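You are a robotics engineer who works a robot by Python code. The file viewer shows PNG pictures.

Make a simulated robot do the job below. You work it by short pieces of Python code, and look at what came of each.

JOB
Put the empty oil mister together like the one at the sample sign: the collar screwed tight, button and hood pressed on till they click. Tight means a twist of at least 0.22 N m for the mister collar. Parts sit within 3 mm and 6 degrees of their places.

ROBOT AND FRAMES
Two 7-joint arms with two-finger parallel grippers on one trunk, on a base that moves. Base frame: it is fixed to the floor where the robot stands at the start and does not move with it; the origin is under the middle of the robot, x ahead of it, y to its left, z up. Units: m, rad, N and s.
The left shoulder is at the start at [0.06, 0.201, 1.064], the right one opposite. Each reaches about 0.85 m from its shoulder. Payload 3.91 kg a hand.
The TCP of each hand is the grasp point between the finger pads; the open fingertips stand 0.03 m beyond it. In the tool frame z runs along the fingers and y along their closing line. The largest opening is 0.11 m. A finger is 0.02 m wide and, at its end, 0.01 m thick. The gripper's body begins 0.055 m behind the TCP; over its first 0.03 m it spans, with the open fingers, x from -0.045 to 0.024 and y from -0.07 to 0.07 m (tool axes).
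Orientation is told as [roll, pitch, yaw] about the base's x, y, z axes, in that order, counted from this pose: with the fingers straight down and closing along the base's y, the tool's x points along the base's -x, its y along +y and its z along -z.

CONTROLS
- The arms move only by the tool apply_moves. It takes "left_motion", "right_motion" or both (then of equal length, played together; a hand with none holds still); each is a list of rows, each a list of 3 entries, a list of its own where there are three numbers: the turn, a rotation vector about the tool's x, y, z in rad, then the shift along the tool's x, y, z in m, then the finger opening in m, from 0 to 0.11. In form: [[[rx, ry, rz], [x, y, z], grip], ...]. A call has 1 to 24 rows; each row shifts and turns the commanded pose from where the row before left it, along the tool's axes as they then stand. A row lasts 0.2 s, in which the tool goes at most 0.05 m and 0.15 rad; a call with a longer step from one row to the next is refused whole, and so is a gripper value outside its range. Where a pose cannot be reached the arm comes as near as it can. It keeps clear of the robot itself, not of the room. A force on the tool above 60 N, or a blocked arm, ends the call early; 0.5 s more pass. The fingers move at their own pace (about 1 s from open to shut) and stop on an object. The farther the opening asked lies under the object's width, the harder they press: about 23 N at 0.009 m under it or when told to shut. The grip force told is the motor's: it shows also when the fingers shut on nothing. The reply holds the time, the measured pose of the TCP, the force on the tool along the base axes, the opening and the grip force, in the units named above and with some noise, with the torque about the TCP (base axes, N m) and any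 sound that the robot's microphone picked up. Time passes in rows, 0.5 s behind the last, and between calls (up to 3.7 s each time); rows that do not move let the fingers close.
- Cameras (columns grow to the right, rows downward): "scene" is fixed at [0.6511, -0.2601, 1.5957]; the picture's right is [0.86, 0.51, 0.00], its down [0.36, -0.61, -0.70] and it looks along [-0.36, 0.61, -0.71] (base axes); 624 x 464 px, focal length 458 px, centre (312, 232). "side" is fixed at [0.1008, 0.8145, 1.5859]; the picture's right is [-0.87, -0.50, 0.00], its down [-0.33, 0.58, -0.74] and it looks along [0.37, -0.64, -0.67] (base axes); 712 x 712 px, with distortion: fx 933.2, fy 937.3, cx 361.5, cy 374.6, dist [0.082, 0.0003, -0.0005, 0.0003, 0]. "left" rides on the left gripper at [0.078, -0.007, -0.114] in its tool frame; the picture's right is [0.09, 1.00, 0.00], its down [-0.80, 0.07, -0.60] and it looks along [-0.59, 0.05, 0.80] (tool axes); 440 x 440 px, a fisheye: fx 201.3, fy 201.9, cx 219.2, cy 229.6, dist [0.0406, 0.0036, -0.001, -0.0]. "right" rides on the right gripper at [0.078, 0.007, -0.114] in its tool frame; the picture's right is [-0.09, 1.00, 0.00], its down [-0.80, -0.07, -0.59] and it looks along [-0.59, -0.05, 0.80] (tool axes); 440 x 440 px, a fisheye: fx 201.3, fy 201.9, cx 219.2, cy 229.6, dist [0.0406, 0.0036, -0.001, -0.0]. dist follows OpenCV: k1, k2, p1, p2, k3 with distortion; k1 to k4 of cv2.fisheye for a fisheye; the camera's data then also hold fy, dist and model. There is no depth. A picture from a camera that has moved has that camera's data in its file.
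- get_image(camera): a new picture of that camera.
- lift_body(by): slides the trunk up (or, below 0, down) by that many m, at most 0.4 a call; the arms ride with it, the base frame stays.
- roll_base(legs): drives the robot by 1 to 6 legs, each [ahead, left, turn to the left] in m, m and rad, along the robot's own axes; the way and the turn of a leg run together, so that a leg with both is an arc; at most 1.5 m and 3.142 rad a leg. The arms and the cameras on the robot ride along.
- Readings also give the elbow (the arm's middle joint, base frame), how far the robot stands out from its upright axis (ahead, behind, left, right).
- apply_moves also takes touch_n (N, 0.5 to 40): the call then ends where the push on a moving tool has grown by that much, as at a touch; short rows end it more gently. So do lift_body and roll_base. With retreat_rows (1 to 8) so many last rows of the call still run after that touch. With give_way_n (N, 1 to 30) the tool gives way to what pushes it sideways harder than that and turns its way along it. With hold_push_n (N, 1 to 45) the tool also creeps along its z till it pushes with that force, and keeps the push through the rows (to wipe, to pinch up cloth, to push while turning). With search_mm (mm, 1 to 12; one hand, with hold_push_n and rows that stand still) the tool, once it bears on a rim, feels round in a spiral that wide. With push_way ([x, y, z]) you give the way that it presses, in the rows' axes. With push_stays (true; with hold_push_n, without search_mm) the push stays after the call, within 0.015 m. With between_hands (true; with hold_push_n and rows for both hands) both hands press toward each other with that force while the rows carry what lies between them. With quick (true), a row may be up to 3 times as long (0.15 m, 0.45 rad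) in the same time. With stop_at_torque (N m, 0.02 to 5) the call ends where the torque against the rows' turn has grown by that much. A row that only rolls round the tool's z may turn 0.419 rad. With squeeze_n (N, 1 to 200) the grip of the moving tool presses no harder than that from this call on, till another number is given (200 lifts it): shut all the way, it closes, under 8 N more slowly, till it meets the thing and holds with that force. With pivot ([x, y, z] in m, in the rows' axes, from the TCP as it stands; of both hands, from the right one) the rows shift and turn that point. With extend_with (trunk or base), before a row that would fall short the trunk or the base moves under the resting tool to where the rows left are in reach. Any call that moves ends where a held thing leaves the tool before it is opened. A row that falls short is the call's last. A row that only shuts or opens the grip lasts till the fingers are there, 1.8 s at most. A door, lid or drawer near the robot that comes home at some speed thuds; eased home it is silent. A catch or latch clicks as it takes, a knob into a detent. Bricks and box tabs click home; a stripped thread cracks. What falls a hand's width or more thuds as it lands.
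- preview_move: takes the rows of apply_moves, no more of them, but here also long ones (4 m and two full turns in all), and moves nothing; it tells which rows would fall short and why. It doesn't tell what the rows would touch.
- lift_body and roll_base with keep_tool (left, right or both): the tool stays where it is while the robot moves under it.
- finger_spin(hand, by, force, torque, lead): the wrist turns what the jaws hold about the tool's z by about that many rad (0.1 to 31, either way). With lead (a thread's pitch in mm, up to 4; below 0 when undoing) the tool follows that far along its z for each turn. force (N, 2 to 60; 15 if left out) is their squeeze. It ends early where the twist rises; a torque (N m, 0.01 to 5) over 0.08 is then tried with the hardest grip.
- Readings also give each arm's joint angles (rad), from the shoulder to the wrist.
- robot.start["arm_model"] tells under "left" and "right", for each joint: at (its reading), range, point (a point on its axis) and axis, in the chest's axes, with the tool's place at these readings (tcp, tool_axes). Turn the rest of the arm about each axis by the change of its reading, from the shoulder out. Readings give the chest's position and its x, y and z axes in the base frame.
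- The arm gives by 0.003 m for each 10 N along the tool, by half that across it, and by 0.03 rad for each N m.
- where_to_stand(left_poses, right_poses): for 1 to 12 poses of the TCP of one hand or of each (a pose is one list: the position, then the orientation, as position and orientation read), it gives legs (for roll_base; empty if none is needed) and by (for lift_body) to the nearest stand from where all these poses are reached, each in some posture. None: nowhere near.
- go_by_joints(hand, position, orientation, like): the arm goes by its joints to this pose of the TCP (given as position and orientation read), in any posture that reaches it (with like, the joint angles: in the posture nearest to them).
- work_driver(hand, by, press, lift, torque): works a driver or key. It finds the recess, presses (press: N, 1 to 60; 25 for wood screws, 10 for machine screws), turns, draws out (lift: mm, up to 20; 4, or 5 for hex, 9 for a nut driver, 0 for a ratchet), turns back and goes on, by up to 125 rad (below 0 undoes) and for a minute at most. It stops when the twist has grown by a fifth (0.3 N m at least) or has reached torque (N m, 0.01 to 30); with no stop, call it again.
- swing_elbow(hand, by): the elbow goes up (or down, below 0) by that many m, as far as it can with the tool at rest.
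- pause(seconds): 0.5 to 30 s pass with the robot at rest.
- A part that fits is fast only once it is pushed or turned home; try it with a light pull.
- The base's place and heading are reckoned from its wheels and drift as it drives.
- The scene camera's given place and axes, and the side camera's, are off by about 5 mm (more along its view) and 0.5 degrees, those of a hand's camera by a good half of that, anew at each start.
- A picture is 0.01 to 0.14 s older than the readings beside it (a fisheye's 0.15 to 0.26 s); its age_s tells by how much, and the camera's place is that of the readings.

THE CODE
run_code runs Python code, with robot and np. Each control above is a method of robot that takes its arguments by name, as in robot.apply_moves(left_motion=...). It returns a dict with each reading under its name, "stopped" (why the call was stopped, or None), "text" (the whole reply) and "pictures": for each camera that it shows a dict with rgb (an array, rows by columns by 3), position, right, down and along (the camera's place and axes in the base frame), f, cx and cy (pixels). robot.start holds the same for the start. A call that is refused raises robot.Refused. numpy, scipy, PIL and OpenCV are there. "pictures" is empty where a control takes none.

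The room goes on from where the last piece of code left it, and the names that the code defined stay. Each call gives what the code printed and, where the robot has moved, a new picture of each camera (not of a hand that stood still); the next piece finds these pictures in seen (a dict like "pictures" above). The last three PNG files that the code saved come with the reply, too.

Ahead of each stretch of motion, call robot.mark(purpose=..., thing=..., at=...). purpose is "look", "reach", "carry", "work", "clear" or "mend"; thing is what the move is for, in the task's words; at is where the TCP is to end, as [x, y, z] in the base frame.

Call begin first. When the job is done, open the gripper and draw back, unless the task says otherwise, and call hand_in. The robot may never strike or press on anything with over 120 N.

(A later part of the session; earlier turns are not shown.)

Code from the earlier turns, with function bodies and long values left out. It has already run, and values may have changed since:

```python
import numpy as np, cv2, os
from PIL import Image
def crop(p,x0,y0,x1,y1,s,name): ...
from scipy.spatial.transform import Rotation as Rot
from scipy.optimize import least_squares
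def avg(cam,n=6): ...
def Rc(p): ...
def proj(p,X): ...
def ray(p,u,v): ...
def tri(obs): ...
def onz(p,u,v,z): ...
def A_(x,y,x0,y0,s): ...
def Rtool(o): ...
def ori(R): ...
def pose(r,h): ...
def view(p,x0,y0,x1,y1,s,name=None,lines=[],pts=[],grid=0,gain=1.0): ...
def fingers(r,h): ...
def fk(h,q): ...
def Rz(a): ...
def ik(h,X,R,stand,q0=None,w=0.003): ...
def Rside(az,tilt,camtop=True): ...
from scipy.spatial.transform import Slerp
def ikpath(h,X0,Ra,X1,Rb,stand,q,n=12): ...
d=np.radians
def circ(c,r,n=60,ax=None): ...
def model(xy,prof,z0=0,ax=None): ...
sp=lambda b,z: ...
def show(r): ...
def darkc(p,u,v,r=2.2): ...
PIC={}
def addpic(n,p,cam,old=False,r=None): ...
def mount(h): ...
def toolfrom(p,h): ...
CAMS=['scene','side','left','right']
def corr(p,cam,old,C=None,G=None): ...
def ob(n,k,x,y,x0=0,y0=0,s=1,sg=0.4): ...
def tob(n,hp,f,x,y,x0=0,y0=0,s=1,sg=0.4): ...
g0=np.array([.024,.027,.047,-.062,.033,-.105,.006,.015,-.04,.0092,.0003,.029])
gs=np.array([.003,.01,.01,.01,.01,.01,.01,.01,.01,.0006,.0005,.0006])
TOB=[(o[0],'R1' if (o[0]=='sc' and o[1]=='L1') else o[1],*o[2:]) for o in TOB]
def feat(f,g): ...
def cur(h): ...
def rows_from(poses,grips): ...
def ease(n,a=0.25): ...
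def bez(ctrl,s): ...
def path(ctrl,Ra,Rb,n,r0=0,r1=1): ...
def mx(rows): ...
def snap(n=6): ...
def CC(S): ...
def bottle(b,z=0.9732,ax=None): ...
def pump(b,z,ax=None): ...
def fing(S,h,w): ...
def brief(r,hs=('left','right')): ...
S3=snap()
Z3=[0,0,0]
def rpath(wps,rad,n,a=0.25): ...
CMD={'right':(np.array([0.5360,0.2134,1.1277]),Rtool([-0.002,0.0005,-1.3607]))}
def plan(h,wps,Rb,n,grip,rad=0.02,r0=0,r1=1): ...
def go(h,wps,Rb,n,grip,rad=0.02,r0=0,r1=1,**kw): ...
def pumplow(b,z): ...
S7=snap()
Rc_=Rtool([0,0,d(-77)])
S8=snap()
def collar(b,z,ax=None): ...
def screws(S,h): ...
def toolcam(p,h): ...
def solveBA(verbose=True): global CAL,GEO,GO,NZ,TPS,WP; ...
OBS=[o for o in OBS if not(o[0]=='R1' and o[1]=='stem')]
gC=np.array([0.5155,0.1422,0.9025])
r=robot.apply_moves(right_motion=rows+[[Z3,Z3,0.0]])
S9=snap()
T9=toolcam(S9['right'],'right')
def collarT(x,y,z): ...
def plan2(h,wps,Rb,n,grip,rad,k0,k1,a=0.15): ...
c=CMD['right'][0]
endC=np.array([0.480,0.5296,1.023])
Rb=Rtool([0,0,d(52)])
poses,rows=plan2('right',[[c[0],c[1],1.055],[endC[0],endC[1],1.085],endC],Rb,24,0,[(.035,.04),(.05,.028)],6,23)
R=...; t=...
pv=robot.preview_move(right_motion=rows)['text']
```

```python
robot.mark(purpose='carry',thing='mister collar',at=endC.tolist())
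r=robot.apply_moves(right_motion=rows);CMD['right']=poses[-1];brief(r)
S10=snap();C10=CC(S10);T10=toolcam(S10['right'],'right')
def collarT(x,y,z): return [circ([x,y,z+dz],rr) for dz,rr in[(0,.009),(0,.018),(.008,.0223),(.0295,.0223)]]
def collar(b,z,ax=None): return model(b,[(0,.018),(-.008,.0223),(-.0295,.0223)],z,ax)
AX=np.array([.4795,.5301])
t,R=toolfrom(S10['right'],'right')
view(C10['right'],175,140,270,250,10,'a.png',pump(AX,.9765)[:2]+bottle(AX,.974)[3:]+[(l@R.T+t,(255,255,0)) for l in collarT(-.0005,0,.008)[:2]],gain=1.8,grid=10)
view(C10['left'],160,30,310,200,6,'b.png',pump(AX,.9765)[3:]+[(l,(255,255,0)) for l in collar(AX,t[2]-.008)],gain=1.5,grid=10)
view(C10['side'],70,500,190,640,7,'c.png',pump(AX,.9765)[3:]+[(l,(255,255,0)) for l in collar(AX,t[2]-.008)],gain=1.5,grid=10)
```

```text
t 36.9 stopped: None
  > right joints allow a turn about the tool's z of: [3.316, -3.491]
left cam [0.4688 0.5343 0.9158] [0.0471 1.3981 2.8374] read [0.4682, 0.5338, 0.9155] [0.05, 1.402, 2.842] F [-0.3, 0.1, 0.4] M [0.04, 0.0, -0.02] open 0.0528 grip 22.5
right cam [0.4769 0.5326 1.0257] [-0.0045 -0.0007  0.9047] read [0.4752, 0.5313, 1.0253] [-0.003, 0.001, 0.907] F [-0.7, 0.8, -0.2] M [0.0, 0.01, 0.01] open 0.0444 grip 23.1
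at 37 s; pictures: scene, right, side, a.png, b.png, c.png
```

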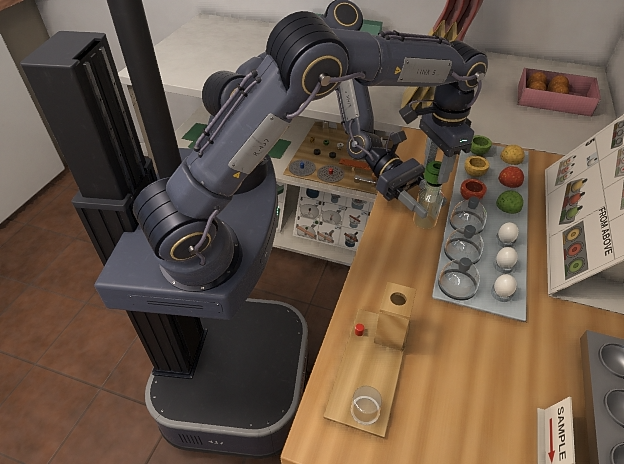

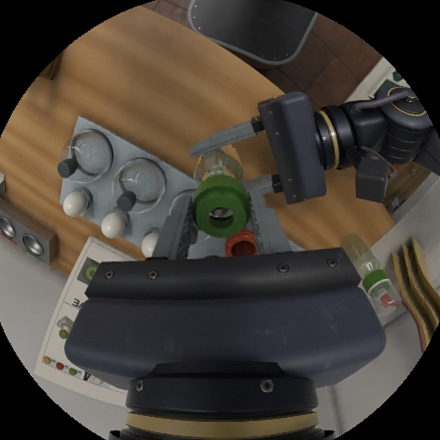

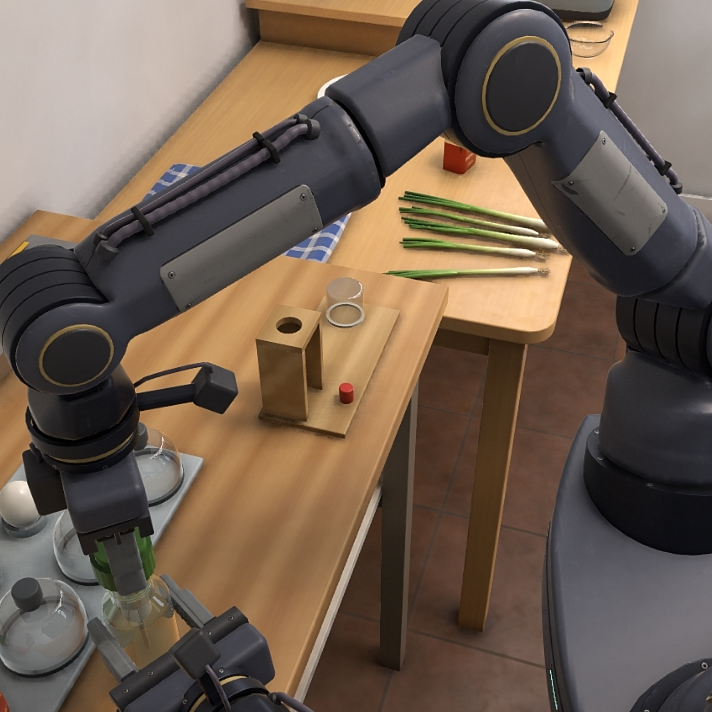

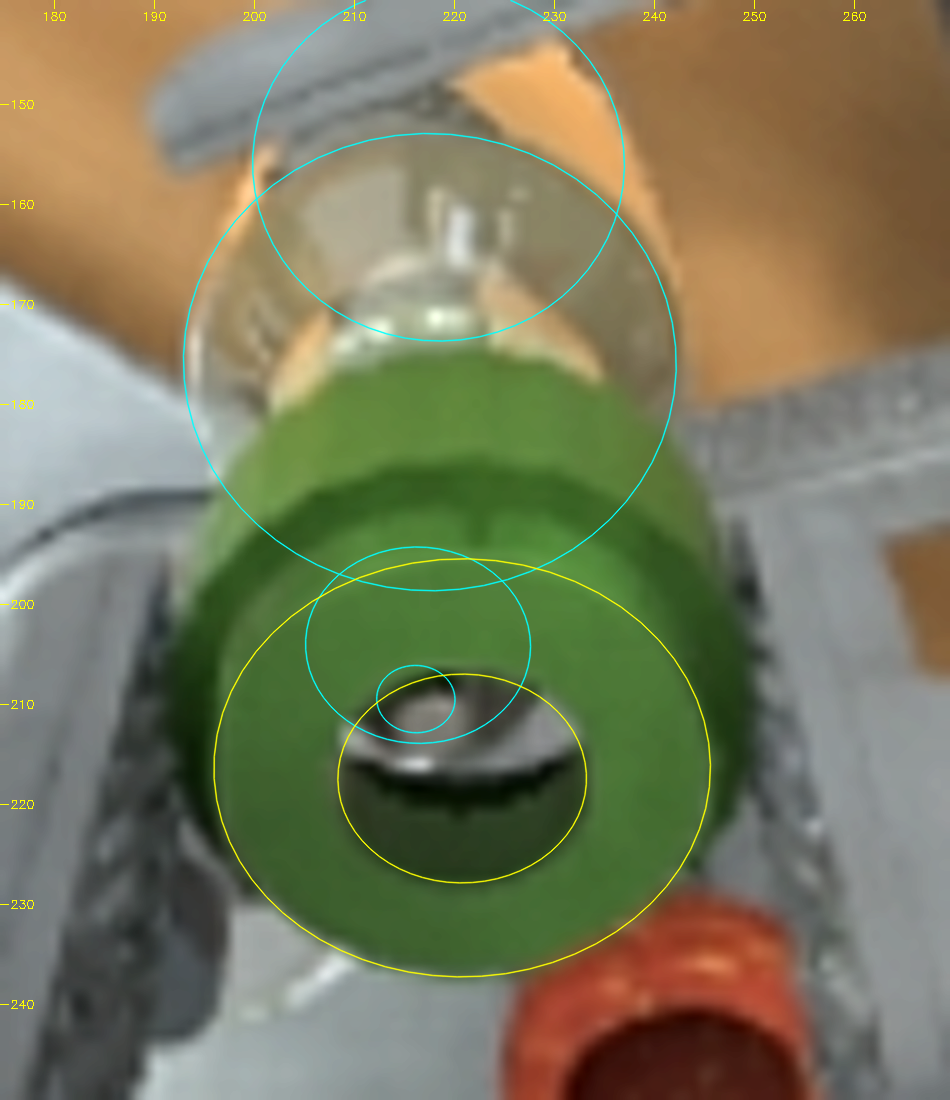

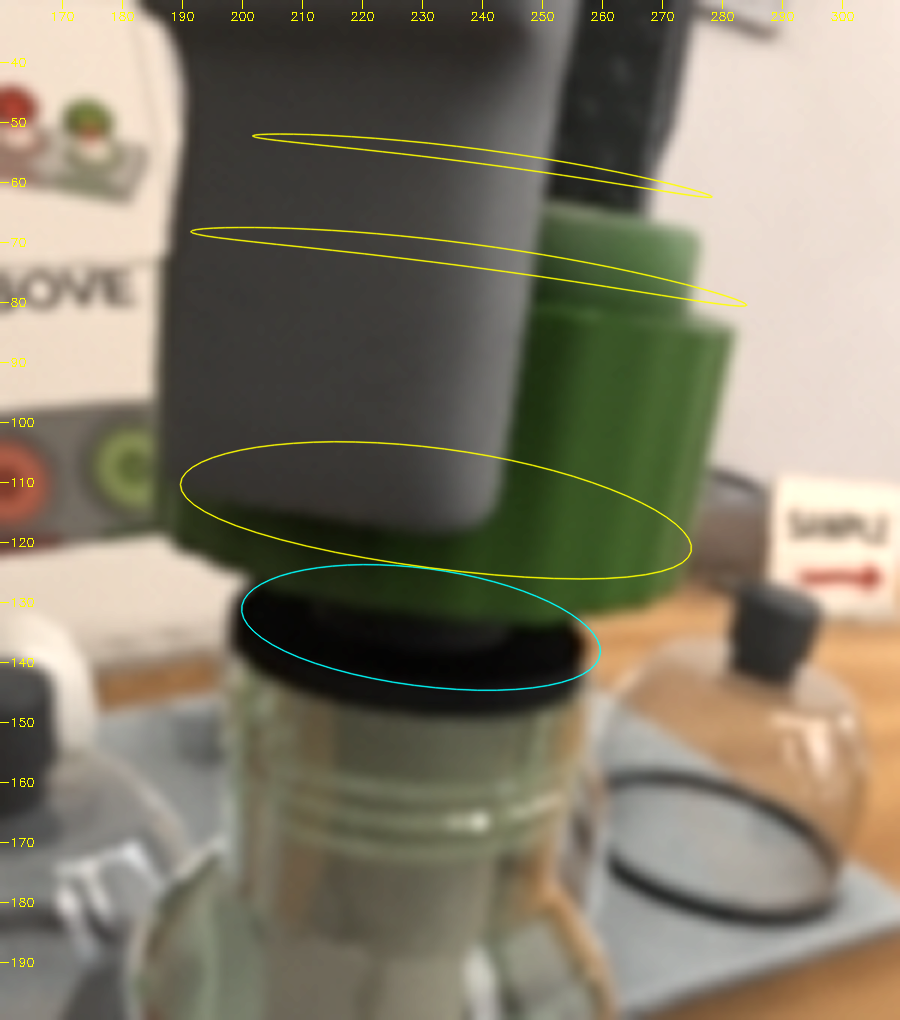

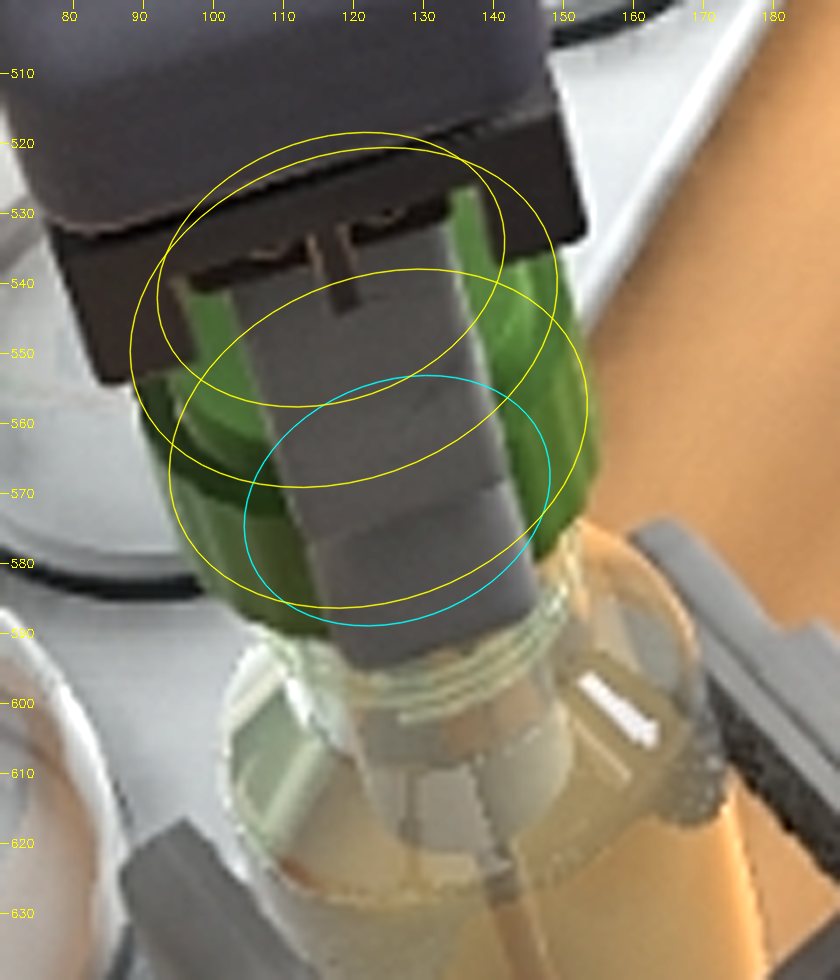

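```python
def rect(p,A,z0,z1,w=0.035,res=0.0001,gain=1.5,marks=(0,)):
    v=np.array([A[0],A[1]])-p['position'][:2];v/=np.linalg.norm(v);e=np.array([v[1],-v[0],0])
    a=np.arange(-w,w+1e-9,res);z=np.arange(z1,z0-1e-9,-res)
    G=np.array([A[0],A[1],0])+a[None,:,None]*e+z[:,None,None]*np.array([0,0,1.])
    uv=proj(p,G.reshape(-1,3)).reshape(len(z),len(a),2).astype(np.float32)
    im=cv2.remap(p['rgb'],uv[...,0],uv[...,1],cv2.INTER_CUBIC);raw=im.astype(float)
    im=np.ascontiguousarray(np.clip(im*float(gain),0,255).astype(np.uint8))
    for m in marks:
        for s in(1,-1):
            x=int(round((s*m+w)/res))
            for y in range(0,len(z),16): cv2.line(im,(x,y),(x,y+5),(0,255,255),1)
    for zz in np.arange(np.ceil(z0*200)/200,z1,.005):
        y=int(round((z1-zz)/res));cv2.line(im,(0,y),(10,y),(255,255,0),1);cv2.putText(im,'%.3f'%zz,(12,y+4),0,.4,(255,255,0),1)
    return im,raw,a,z,e
def edge(R_,za,zb,c,wd=.003):
    im,raw,a,z,e=R_;pr=raw[(z>=za)&(z<=zb)].mean(0)
    from scipy.ndimage import gaussian_filter1d as gf
    g=np.linalg.norm(gf(pr,3,axis=0,order=1),axis=1);m=abs(a-c)<wd
    return round(a[m][g[m].argmax()]*1000,2)
Ra_=rect(C10['left'],AX,.94,1.025,marks=(0,.0165,.0223));Rs_=rect(C10['side'],AX,.94,1.025,marks=(0,.0165,.0223))
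Image.fromarray(np.hstack([Ra_[0],Rs_[0]])).save('a.png');print(Ra_[4],Rs_[4])
print('left collar',edge(Ra_,.9845,.986,-.023),edge(Ra_,.987,1.0,.022),'flange',edge(Ra_,.974,.976,-.017),edge(Ra_,.974,.976,.016))
print('side collar',edge(Rs_,.985,1.0,-.023),edge(Rs_,.985,1.0,.022),'body',edge(Rs_,.94,.943,-.026),edge(Rs_,.94,.943,.026))
C8=CC(S8);R8s=rect(C8['side'],AX,.94,1.025,marks=(0,.0085,.0165));R8l=rect(dict(C10['left'],rgb=S8['left']['rgb']),AX,.94,1.025,marks=(0,.0085,.0165))
Image.fromarray(np.hstack([R8l[0],R8s[0]])).save('b.png')
print('before: side head',edge(R8s,.98,.988,-.0087),edge(R8s,.98,.988,.0087),'flange',edge(R8s,.974,.977,-.0165),edge(R8s,.974,.977,.0165),'left head',edge(R8l,.985,.995,-.0095),edge(R8l,.985,.995,.008),'flange',edge(R8l,.974,.976,-.017),edge(R8l,.974,.976,.016))
print('stem in tool',onz(T10,217.3,211,.017))
```

```text
[-0.4084 -0.9128  0.    ] [-0.6038 -0.7972  0.    ]
left collar -25.2 22.2 flange -17.6 15.3
side collar -23.0 22.9 body -24.6 26.7
before: side head -9.3 8.9 flange -16.8 16.4 left head -9.7 8.1 flange -17.7 15.5
stem in tool [-0.0001 -0.0026  0.017 ]
at 37 s; pictures: a.png, b.png
```

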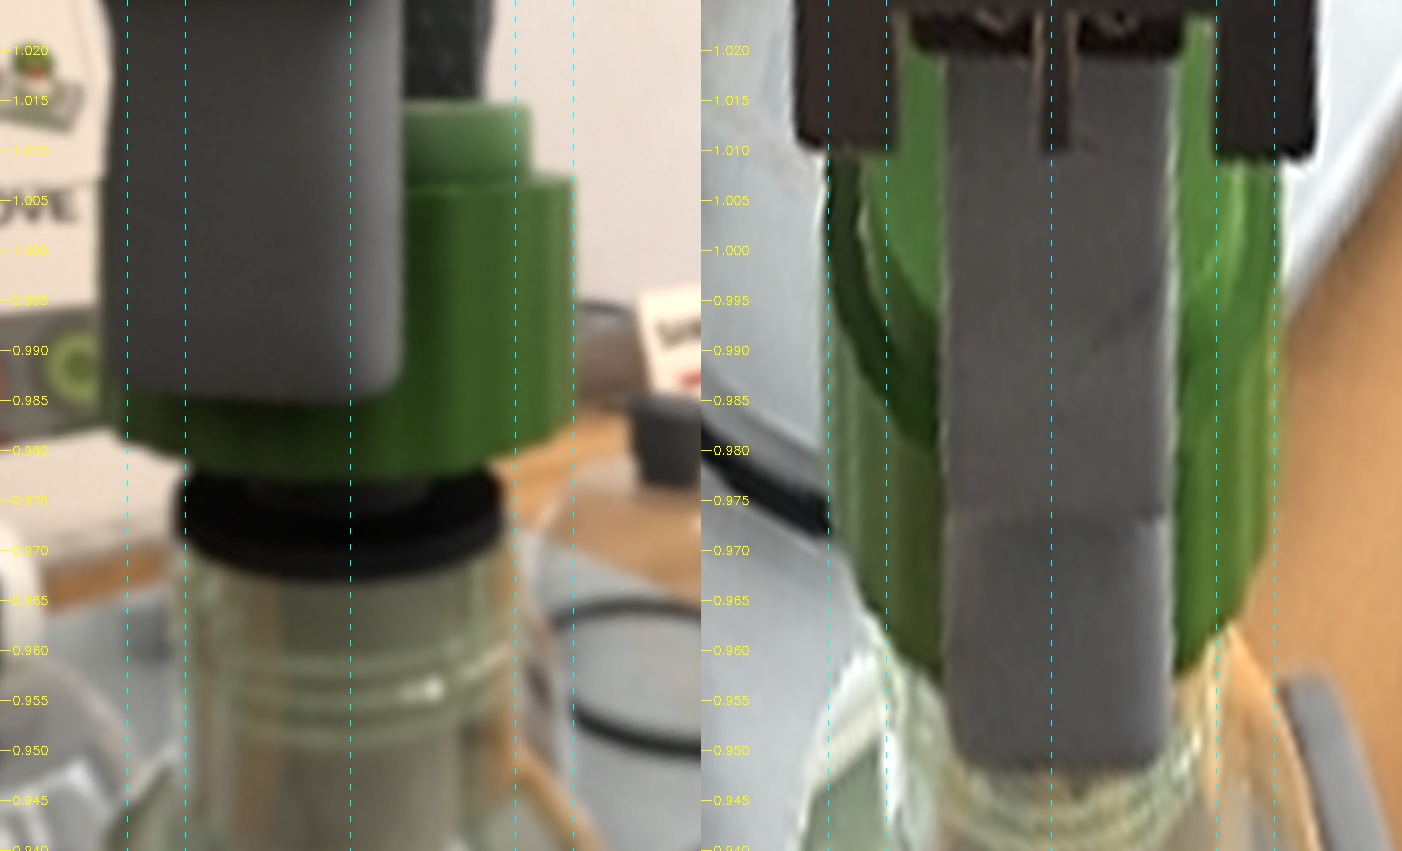

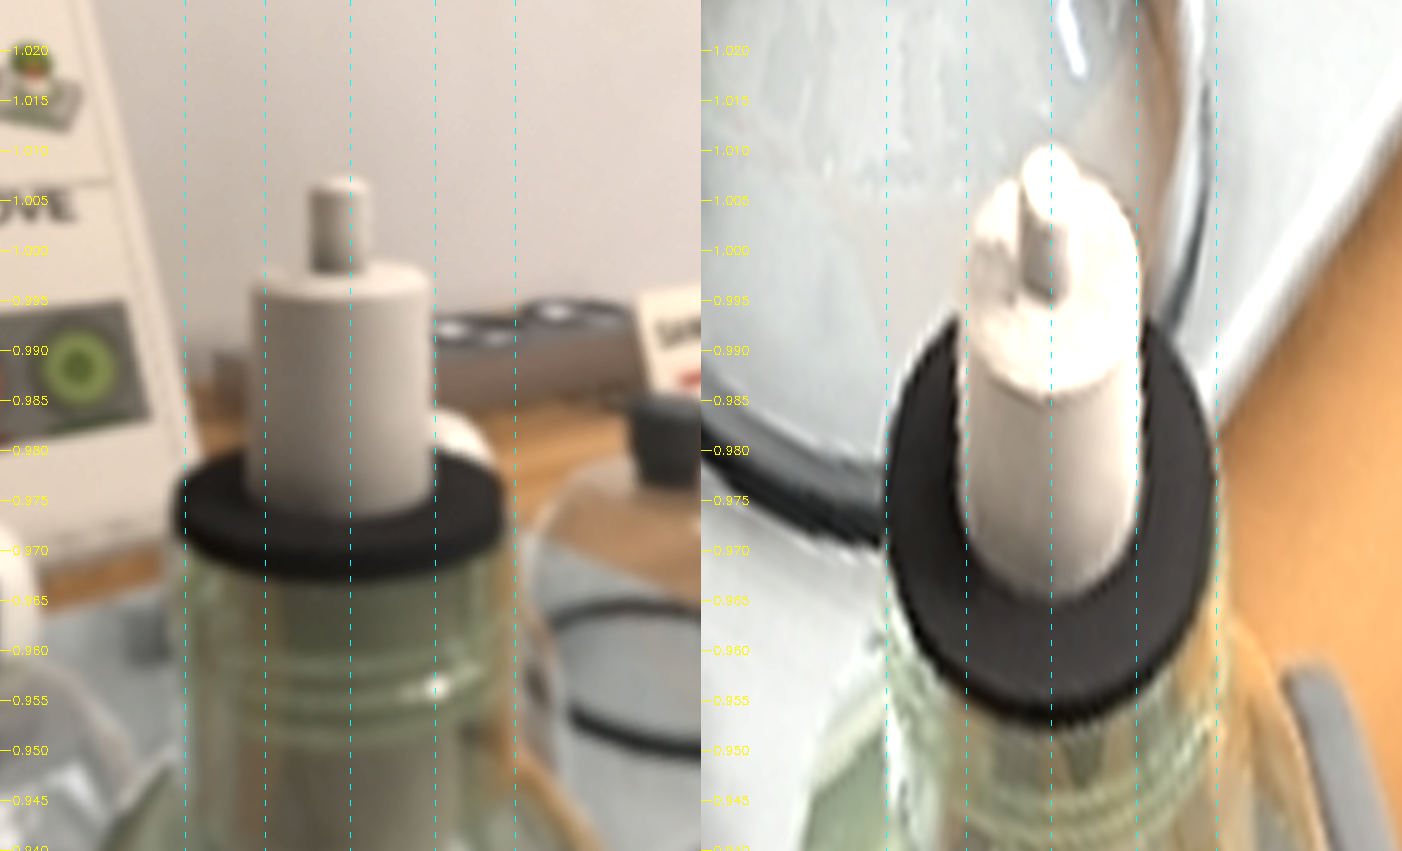

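```python
c=CMD['right'][0]+[.0017,-.0014,0]
robot.mark(purpose='carry',thing='mister collar',at=[0.479,0.530,0.998])
z_before=CMD['right'][0][2]
r=go('right',[c+[0,0,-.002],c+[0,0,-.031]],None,10,0,[.0015],touch_n=4)
S11=snap();C11=CC(S11)
LC=C10['left']
def both(S,name,marks=(0,.0165,.0228),z0=.94,z1=1.035):
    a=rect(dict(LC,rgb=S['left']['rgb']),AX,z0,z1,marks=marks);b=rect(dict(C10['side'],rgb=S['side']['rgb']),AX,z0,z1,marks=marks,gain=1.3)
    Image.fromarray(np.hstack([a[0],b[0]])).save(name);return a,b
both(S11,'a.png')
view(C11['right'],175,140,270,250,8,'b.png',gain=1.6,grid=10)
```

```text
t 38.4 stopped: stopped in row 5 (right hand): the force on the tool changed by as much as was asked; the commanded pose now lies on the row's line, as far along as the tool got
  > right joints allow a turn about the tool's z of: [3.316, -3.491]
  > stopped in row 5 (right hand): the force on the tool changed by as much as was asked; the commanded pose now lies on the row's line, as far along as the tool got
left cam [0.4688 0.5343 0.9158] [0.0441 1.3986 2.8344] read [0.4682, 0.5338, 0.9155] [0.048, 1.398, 2.837] F [0.7, -0.2, -0.5] M [0.05, 0.0, -0.03] open 0.0528 grip 22.9
right cam [0.4802 0.5286 1.0182] [-0.0046  0.0003  0.904 ] read [0.4796, 0.5275, 1.019] [-0.003, 0.001, 0.907] F [0.5, 0.1, 1.8] M [-0.02, 0.02, 0.01] open 0.0444 grip 22.5
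cmd [0.4817 0.5282 0.992 ] meas-cmd [-0.0015  0.0004  0.0262] [-0.0031 -0.0034 -0.0035]
at 38 s; pictures: scene, right, side, a.png, b.png
```

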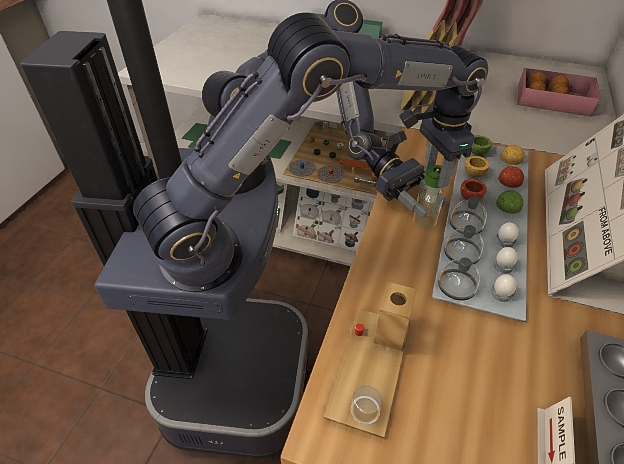

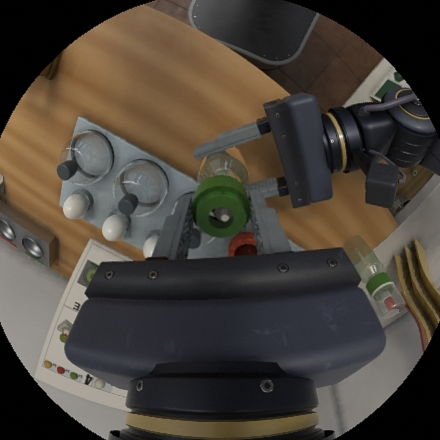

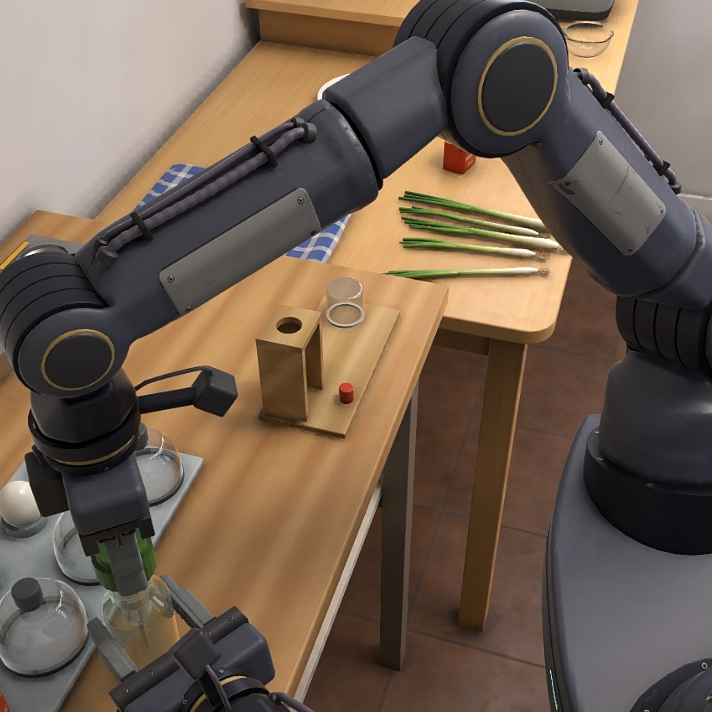

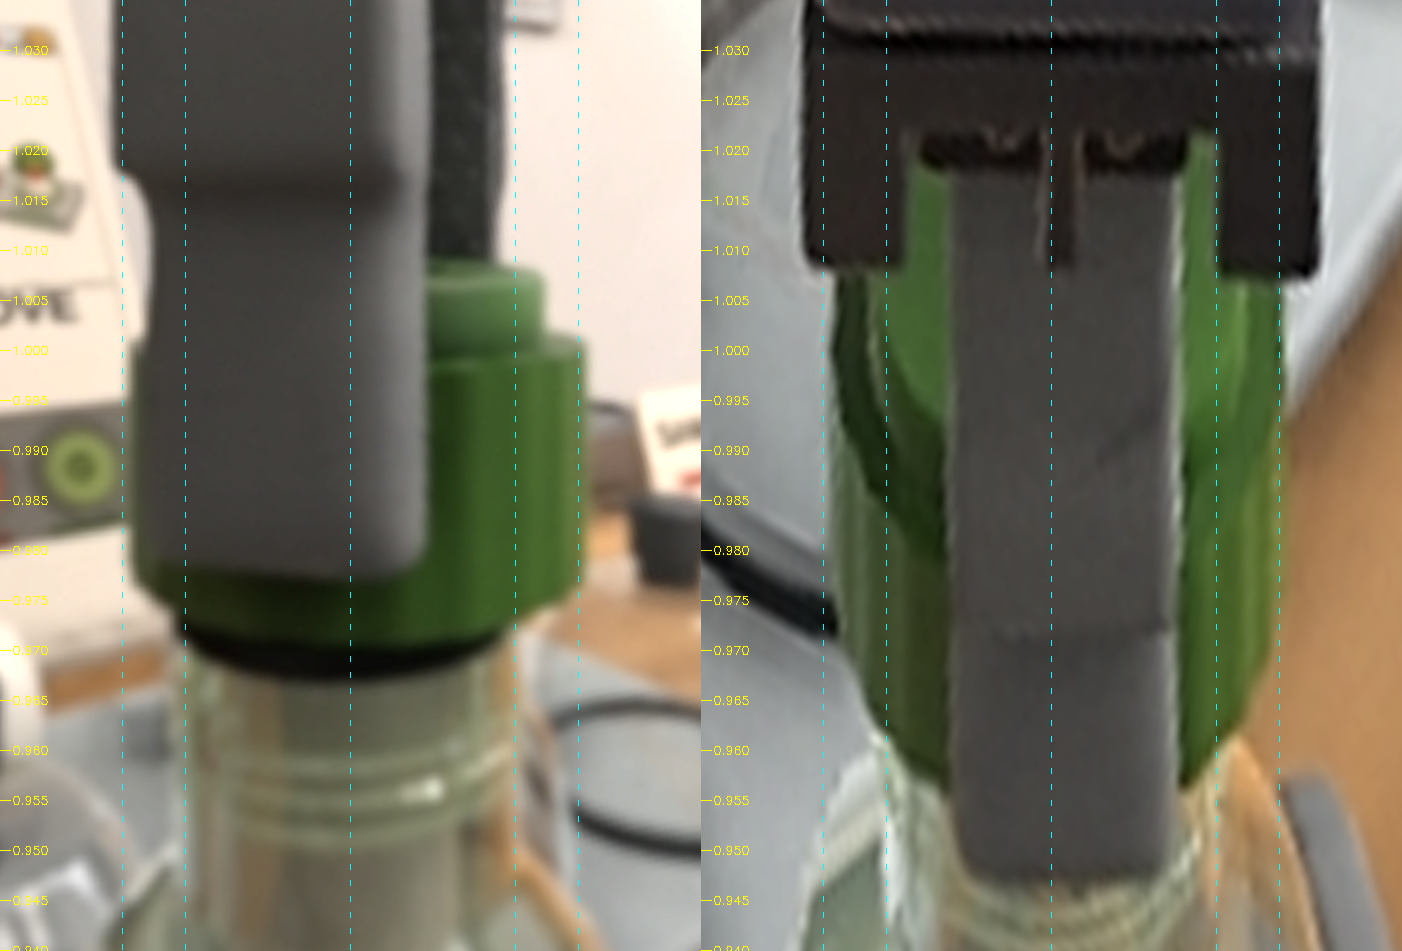

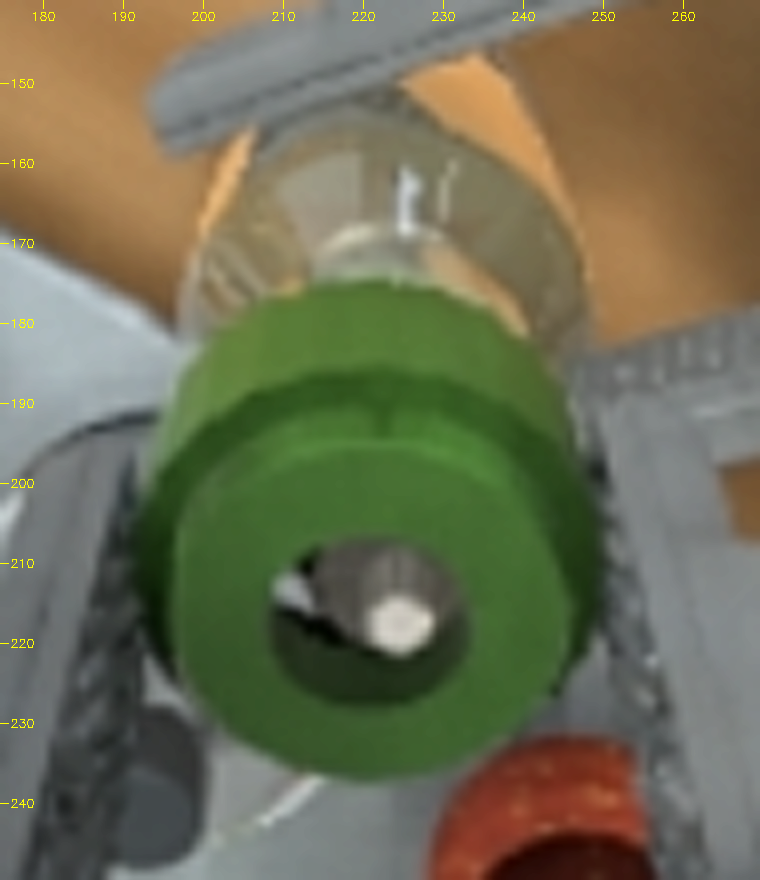

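```python
CMD['right']=(np.array([0.4817,0.5282,1.0165]),CMD['right'][1])
def step(h,dw,grip,still=0,dR=None,**kw):
    t0,R=CMD[h];poses=[(t0,R)]
    for x in dw: poses.append((poses[-1][0]+np.array(x),R))
    rows=rows_from(poses,[grip]*len(dw))+[[Z3,Z3,grip]]*still
    r=robot.apply_moves(**{h+'_motion':rows},**kw);CMD[h]=poses[-1];brief(r);print('cmd',CMD[h][0]);return r
robot.mark(purpose='carry',thing='mister collar',at=[0.479,0.530,0.998])
r=step('right',[[-.0005,.0007,.001],[-.001,.0015,0]],0,still=2)
S12=snap();T12=toolcam(S12['right'],'right')
a,b=both(S12,'a.png');view(T12,175,140,270,250,8,'b.png',[circ([0,0,.0095],.003)],gain=1.6,grid=10)
print('left collar',edge(a,.98,.995,-.023),edge(a,.98,.995,.022),'flange',edge(a,.972,.974,-.017),edge(a,.972,.974,.016),'side collar',edge(b,.98,1.0,-.023),edge(b,.98,1.0,.022))
```

```text
t 40.1 stopped: None
  > right joints allow a turn about the tool's z of: [3.316, -3.491]
left cam [0.4688 0.5343 0.9158] [0.0463 1.3981 2.8366] read [0.4683, 0.5338, 0.9155] [0.051, 1.4, 2.841] F [-0.2, 0.2, -1.2] M [0.02, -0.04, -0.01] open 0.0528 grip 22.9
right cam [0.4784 0.5313 1.0184] [-0.0024 -0.0013  0.9042] read [0.4792, 0.5297, 1.0204] [-0.003, 0.001, 0.907] F [0.5, -0.3, 0.0] M [-0.01, 0.01, 0.0] open 0.0444 grip 22.9
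cmd [0.4802 0.5304 1.0175]
left collar -24.1 22.0 flange -17.8 15.5 side collar -23.5 22.1
at 40 s; pictures: scene, side, a.png, b.png
```

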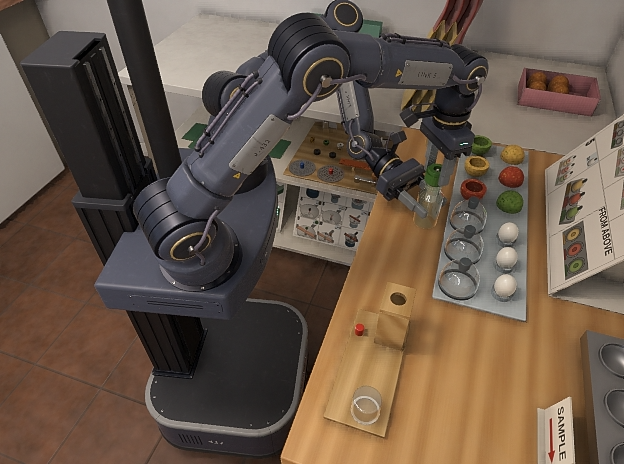

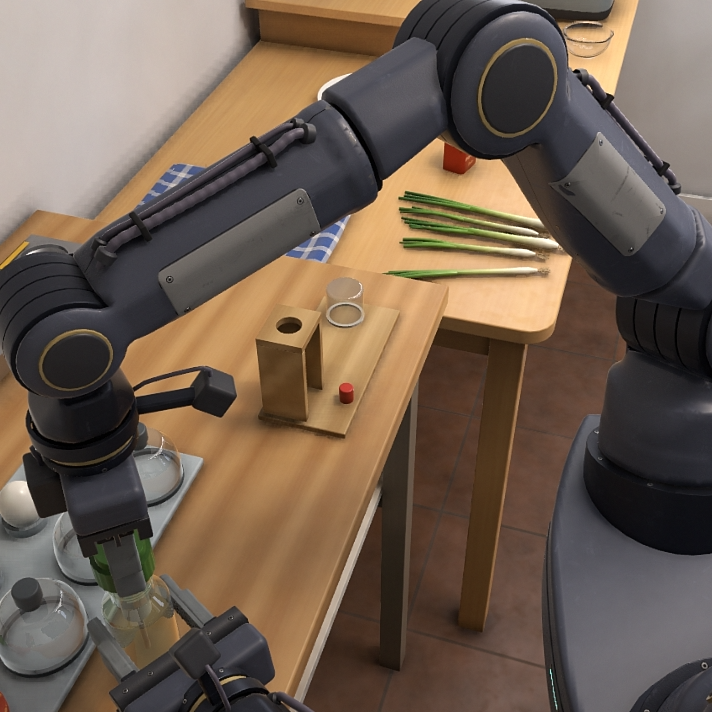

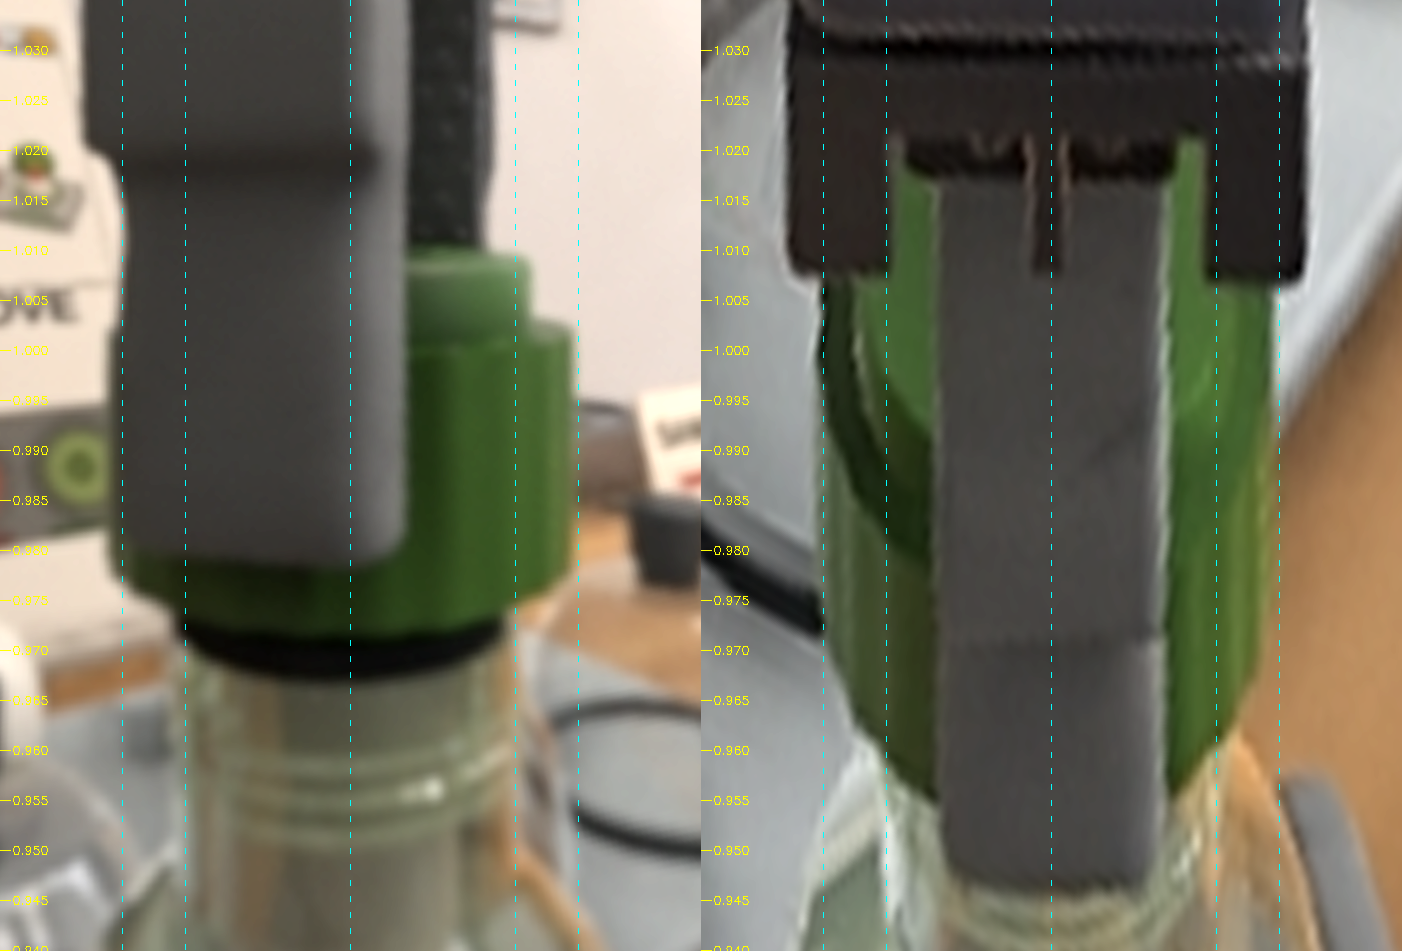

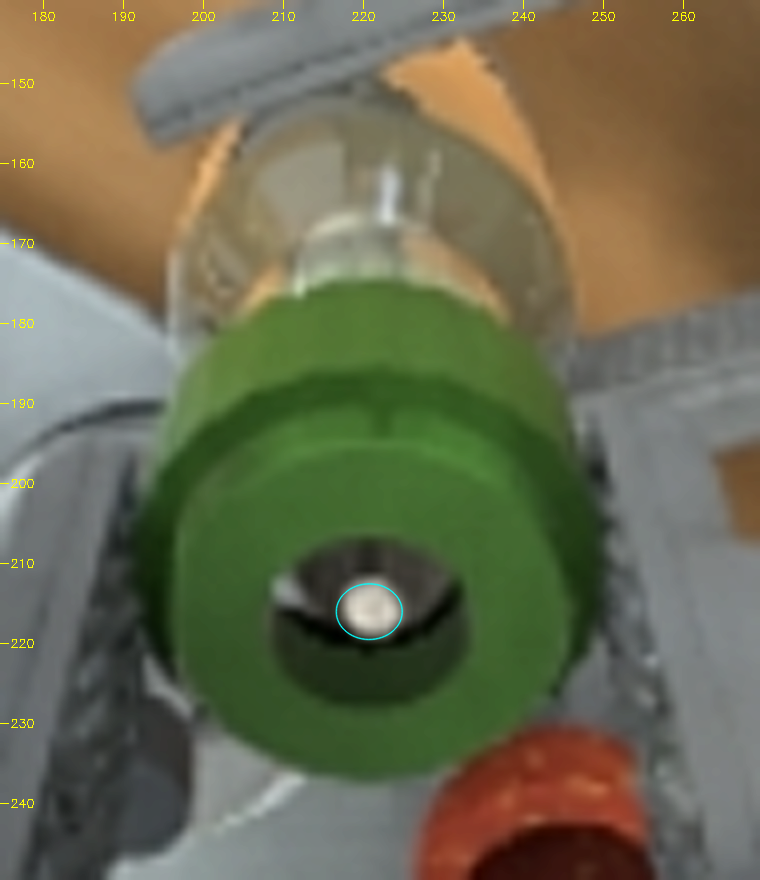

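```python
r=step('right',[[0,0,-.002],[0,0,-.003]]+[[-.0001,-.00005,-.004]]*3+[[0,0,-.003]]*3,0,touch_n=5)
S13=snap();T13=toolcam(S13['right'],'right')
a,b=both(S13,'a.png',z0=.93,z1=1.025);view(T13,175,140,270,250,8,'b.png',gain=1.6,grid=10)
```

```text
t 41.9 stopped: stopped in row 7 (right hand): the force on the tool changed by as much as was asked; the commanded pose now lies on the row's line, as far along as the tool got
  > right joints allow a turn about the tool's z of: [3.316, -3.491]
  > stopped in row 7 (right hand): the force on the tool changed by as much as was asked; the commanded pose now lies on the row's line, as far along as the tool got
left cam [0.4691 0.5342 0.9159] [0.0508 1.3992 2.841 ] read [0.4685, 0.5337, 0.9155] [0.054, 1.401, 2.846] F [0.4, 0.1, 0.8] M [0.0, -0.09, 0.01] open 0.0528 grip 22.3
right cam [0.477  0.5313 1.0042] [-0.0011 -0.0008  0.9054] read [0.4777, 0.5306, 1.0053] [-0.001, 0.001, 0.907] F [-1.7, 0.1, 0.8] M [0.02, 0.04, 0.0] open 0.0444 grip 23.2
cmd [0.4799 0.5302 0.9915]
at 42 s; pictures: scene, right, side, a.png, b.png
```

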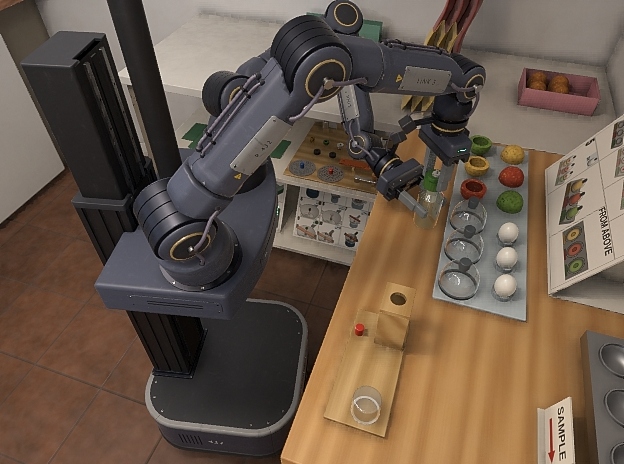

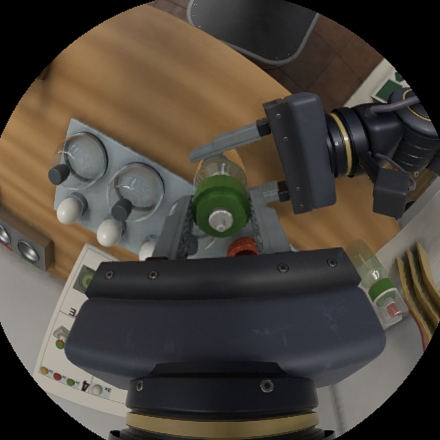

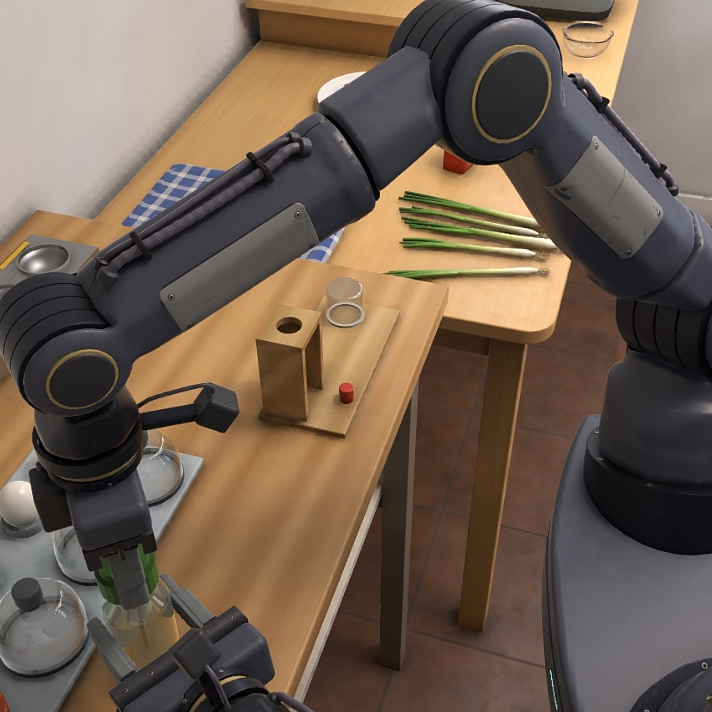

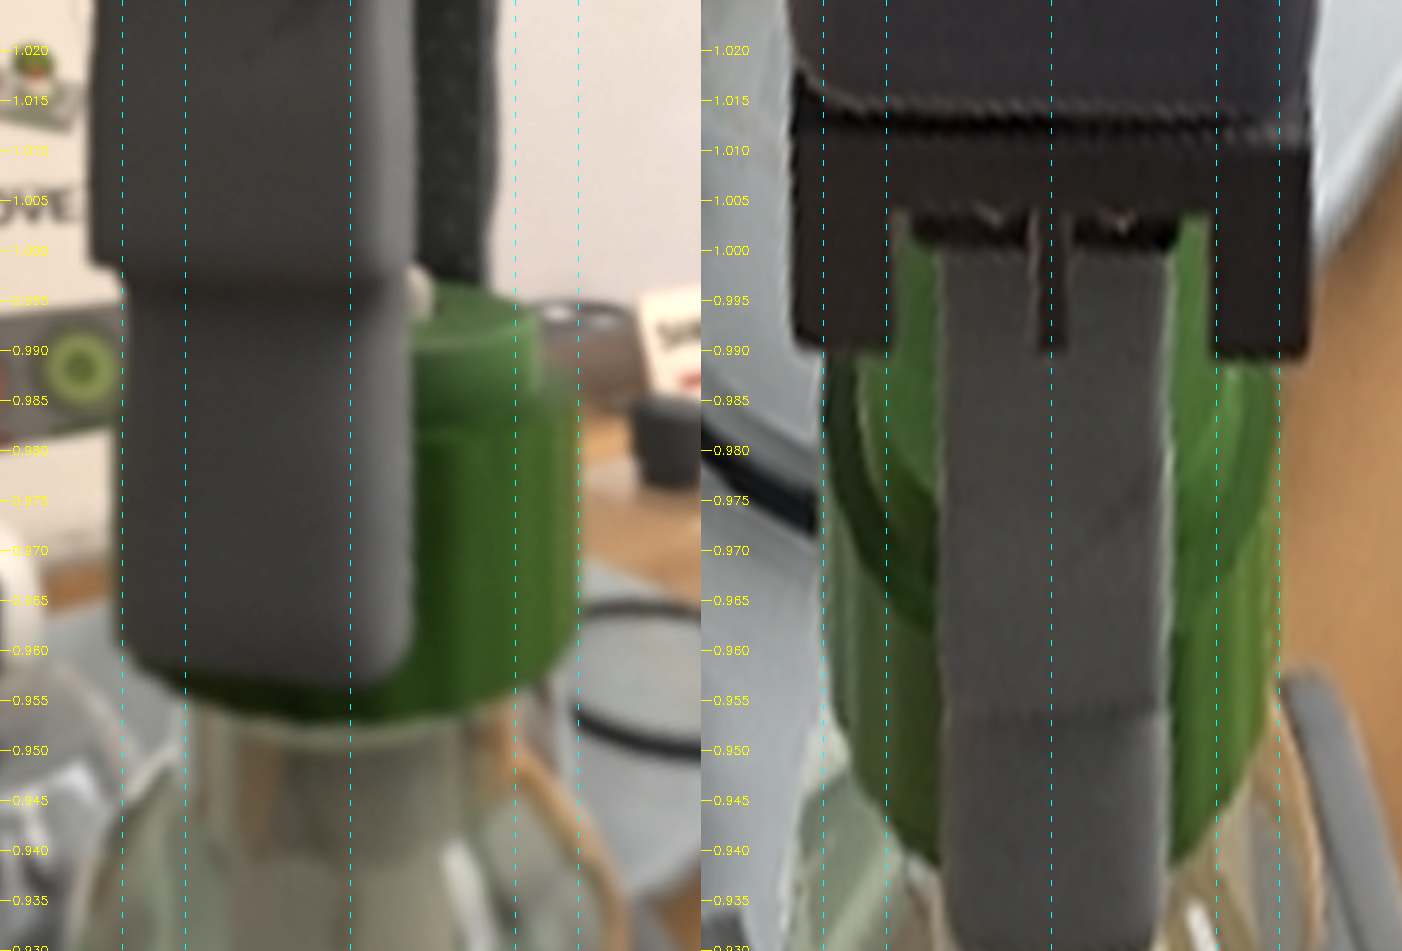

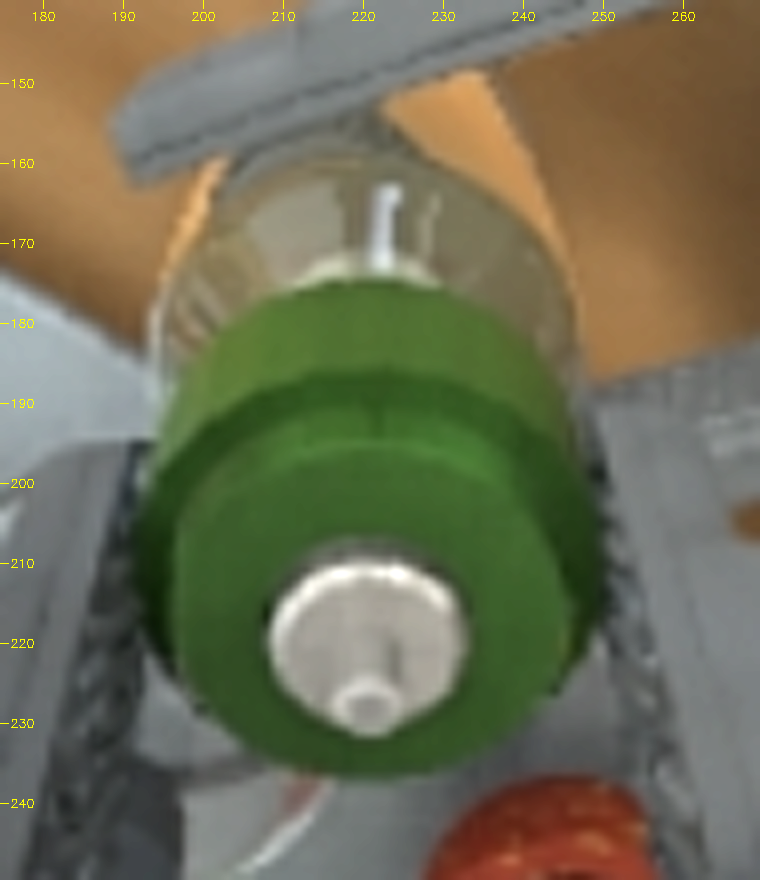

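```python
robot.mark(purpose='work',thing='mister collar',at=[0.478,0.531,0.996])
r=robot.apply_moves(right_motion=[[[0,0,a_],Z3,0.0] for a_ in [.15,.3,.38,.38,.38,.38,.38,.3,.15]],hold_push_n=3,stop_at_torque=0.2);brief(r);print(r['right_joint angles'])
S14=snap();T14=toolcam(S14['right'],'right')
a,b=both(S14,'a.png',z0=.93,z1=1.025);view(T14,175,140,270,250,8,'b.png',gain=1.6,grid=10)
```

```text
t 44.3 stopped: None
  > right joints allow a turn about the tool's z of: [0.524, -6.283]
left cam [0.4707 0.5334 0.9167] [0.0081 1.405  2.7979] read [0.4683, 0.5325, 0.9157] [0.006, 1.402, 2.795] F [0.6, -2.0, 0.6] M [0.19, -0.23, -0.02] open 0.0528 grip 22.8
right cam [0.4794 0.5302 1.0033] [-0.0003  0.0065 -1.891 ] read [0.4791, 0.5293, 1.0038] [-0.001, 0.007, -1.888] F [0.1, 2.5, 1.7] M [0.05, 0.13, 0.01] open 0.0444 grip 22.9
[-0.93, 1.056, -0.752, 1.15, 0.342, 1.264, 2.639]
at 44 s; pictures: scene, right, side, a.png, b.png
```

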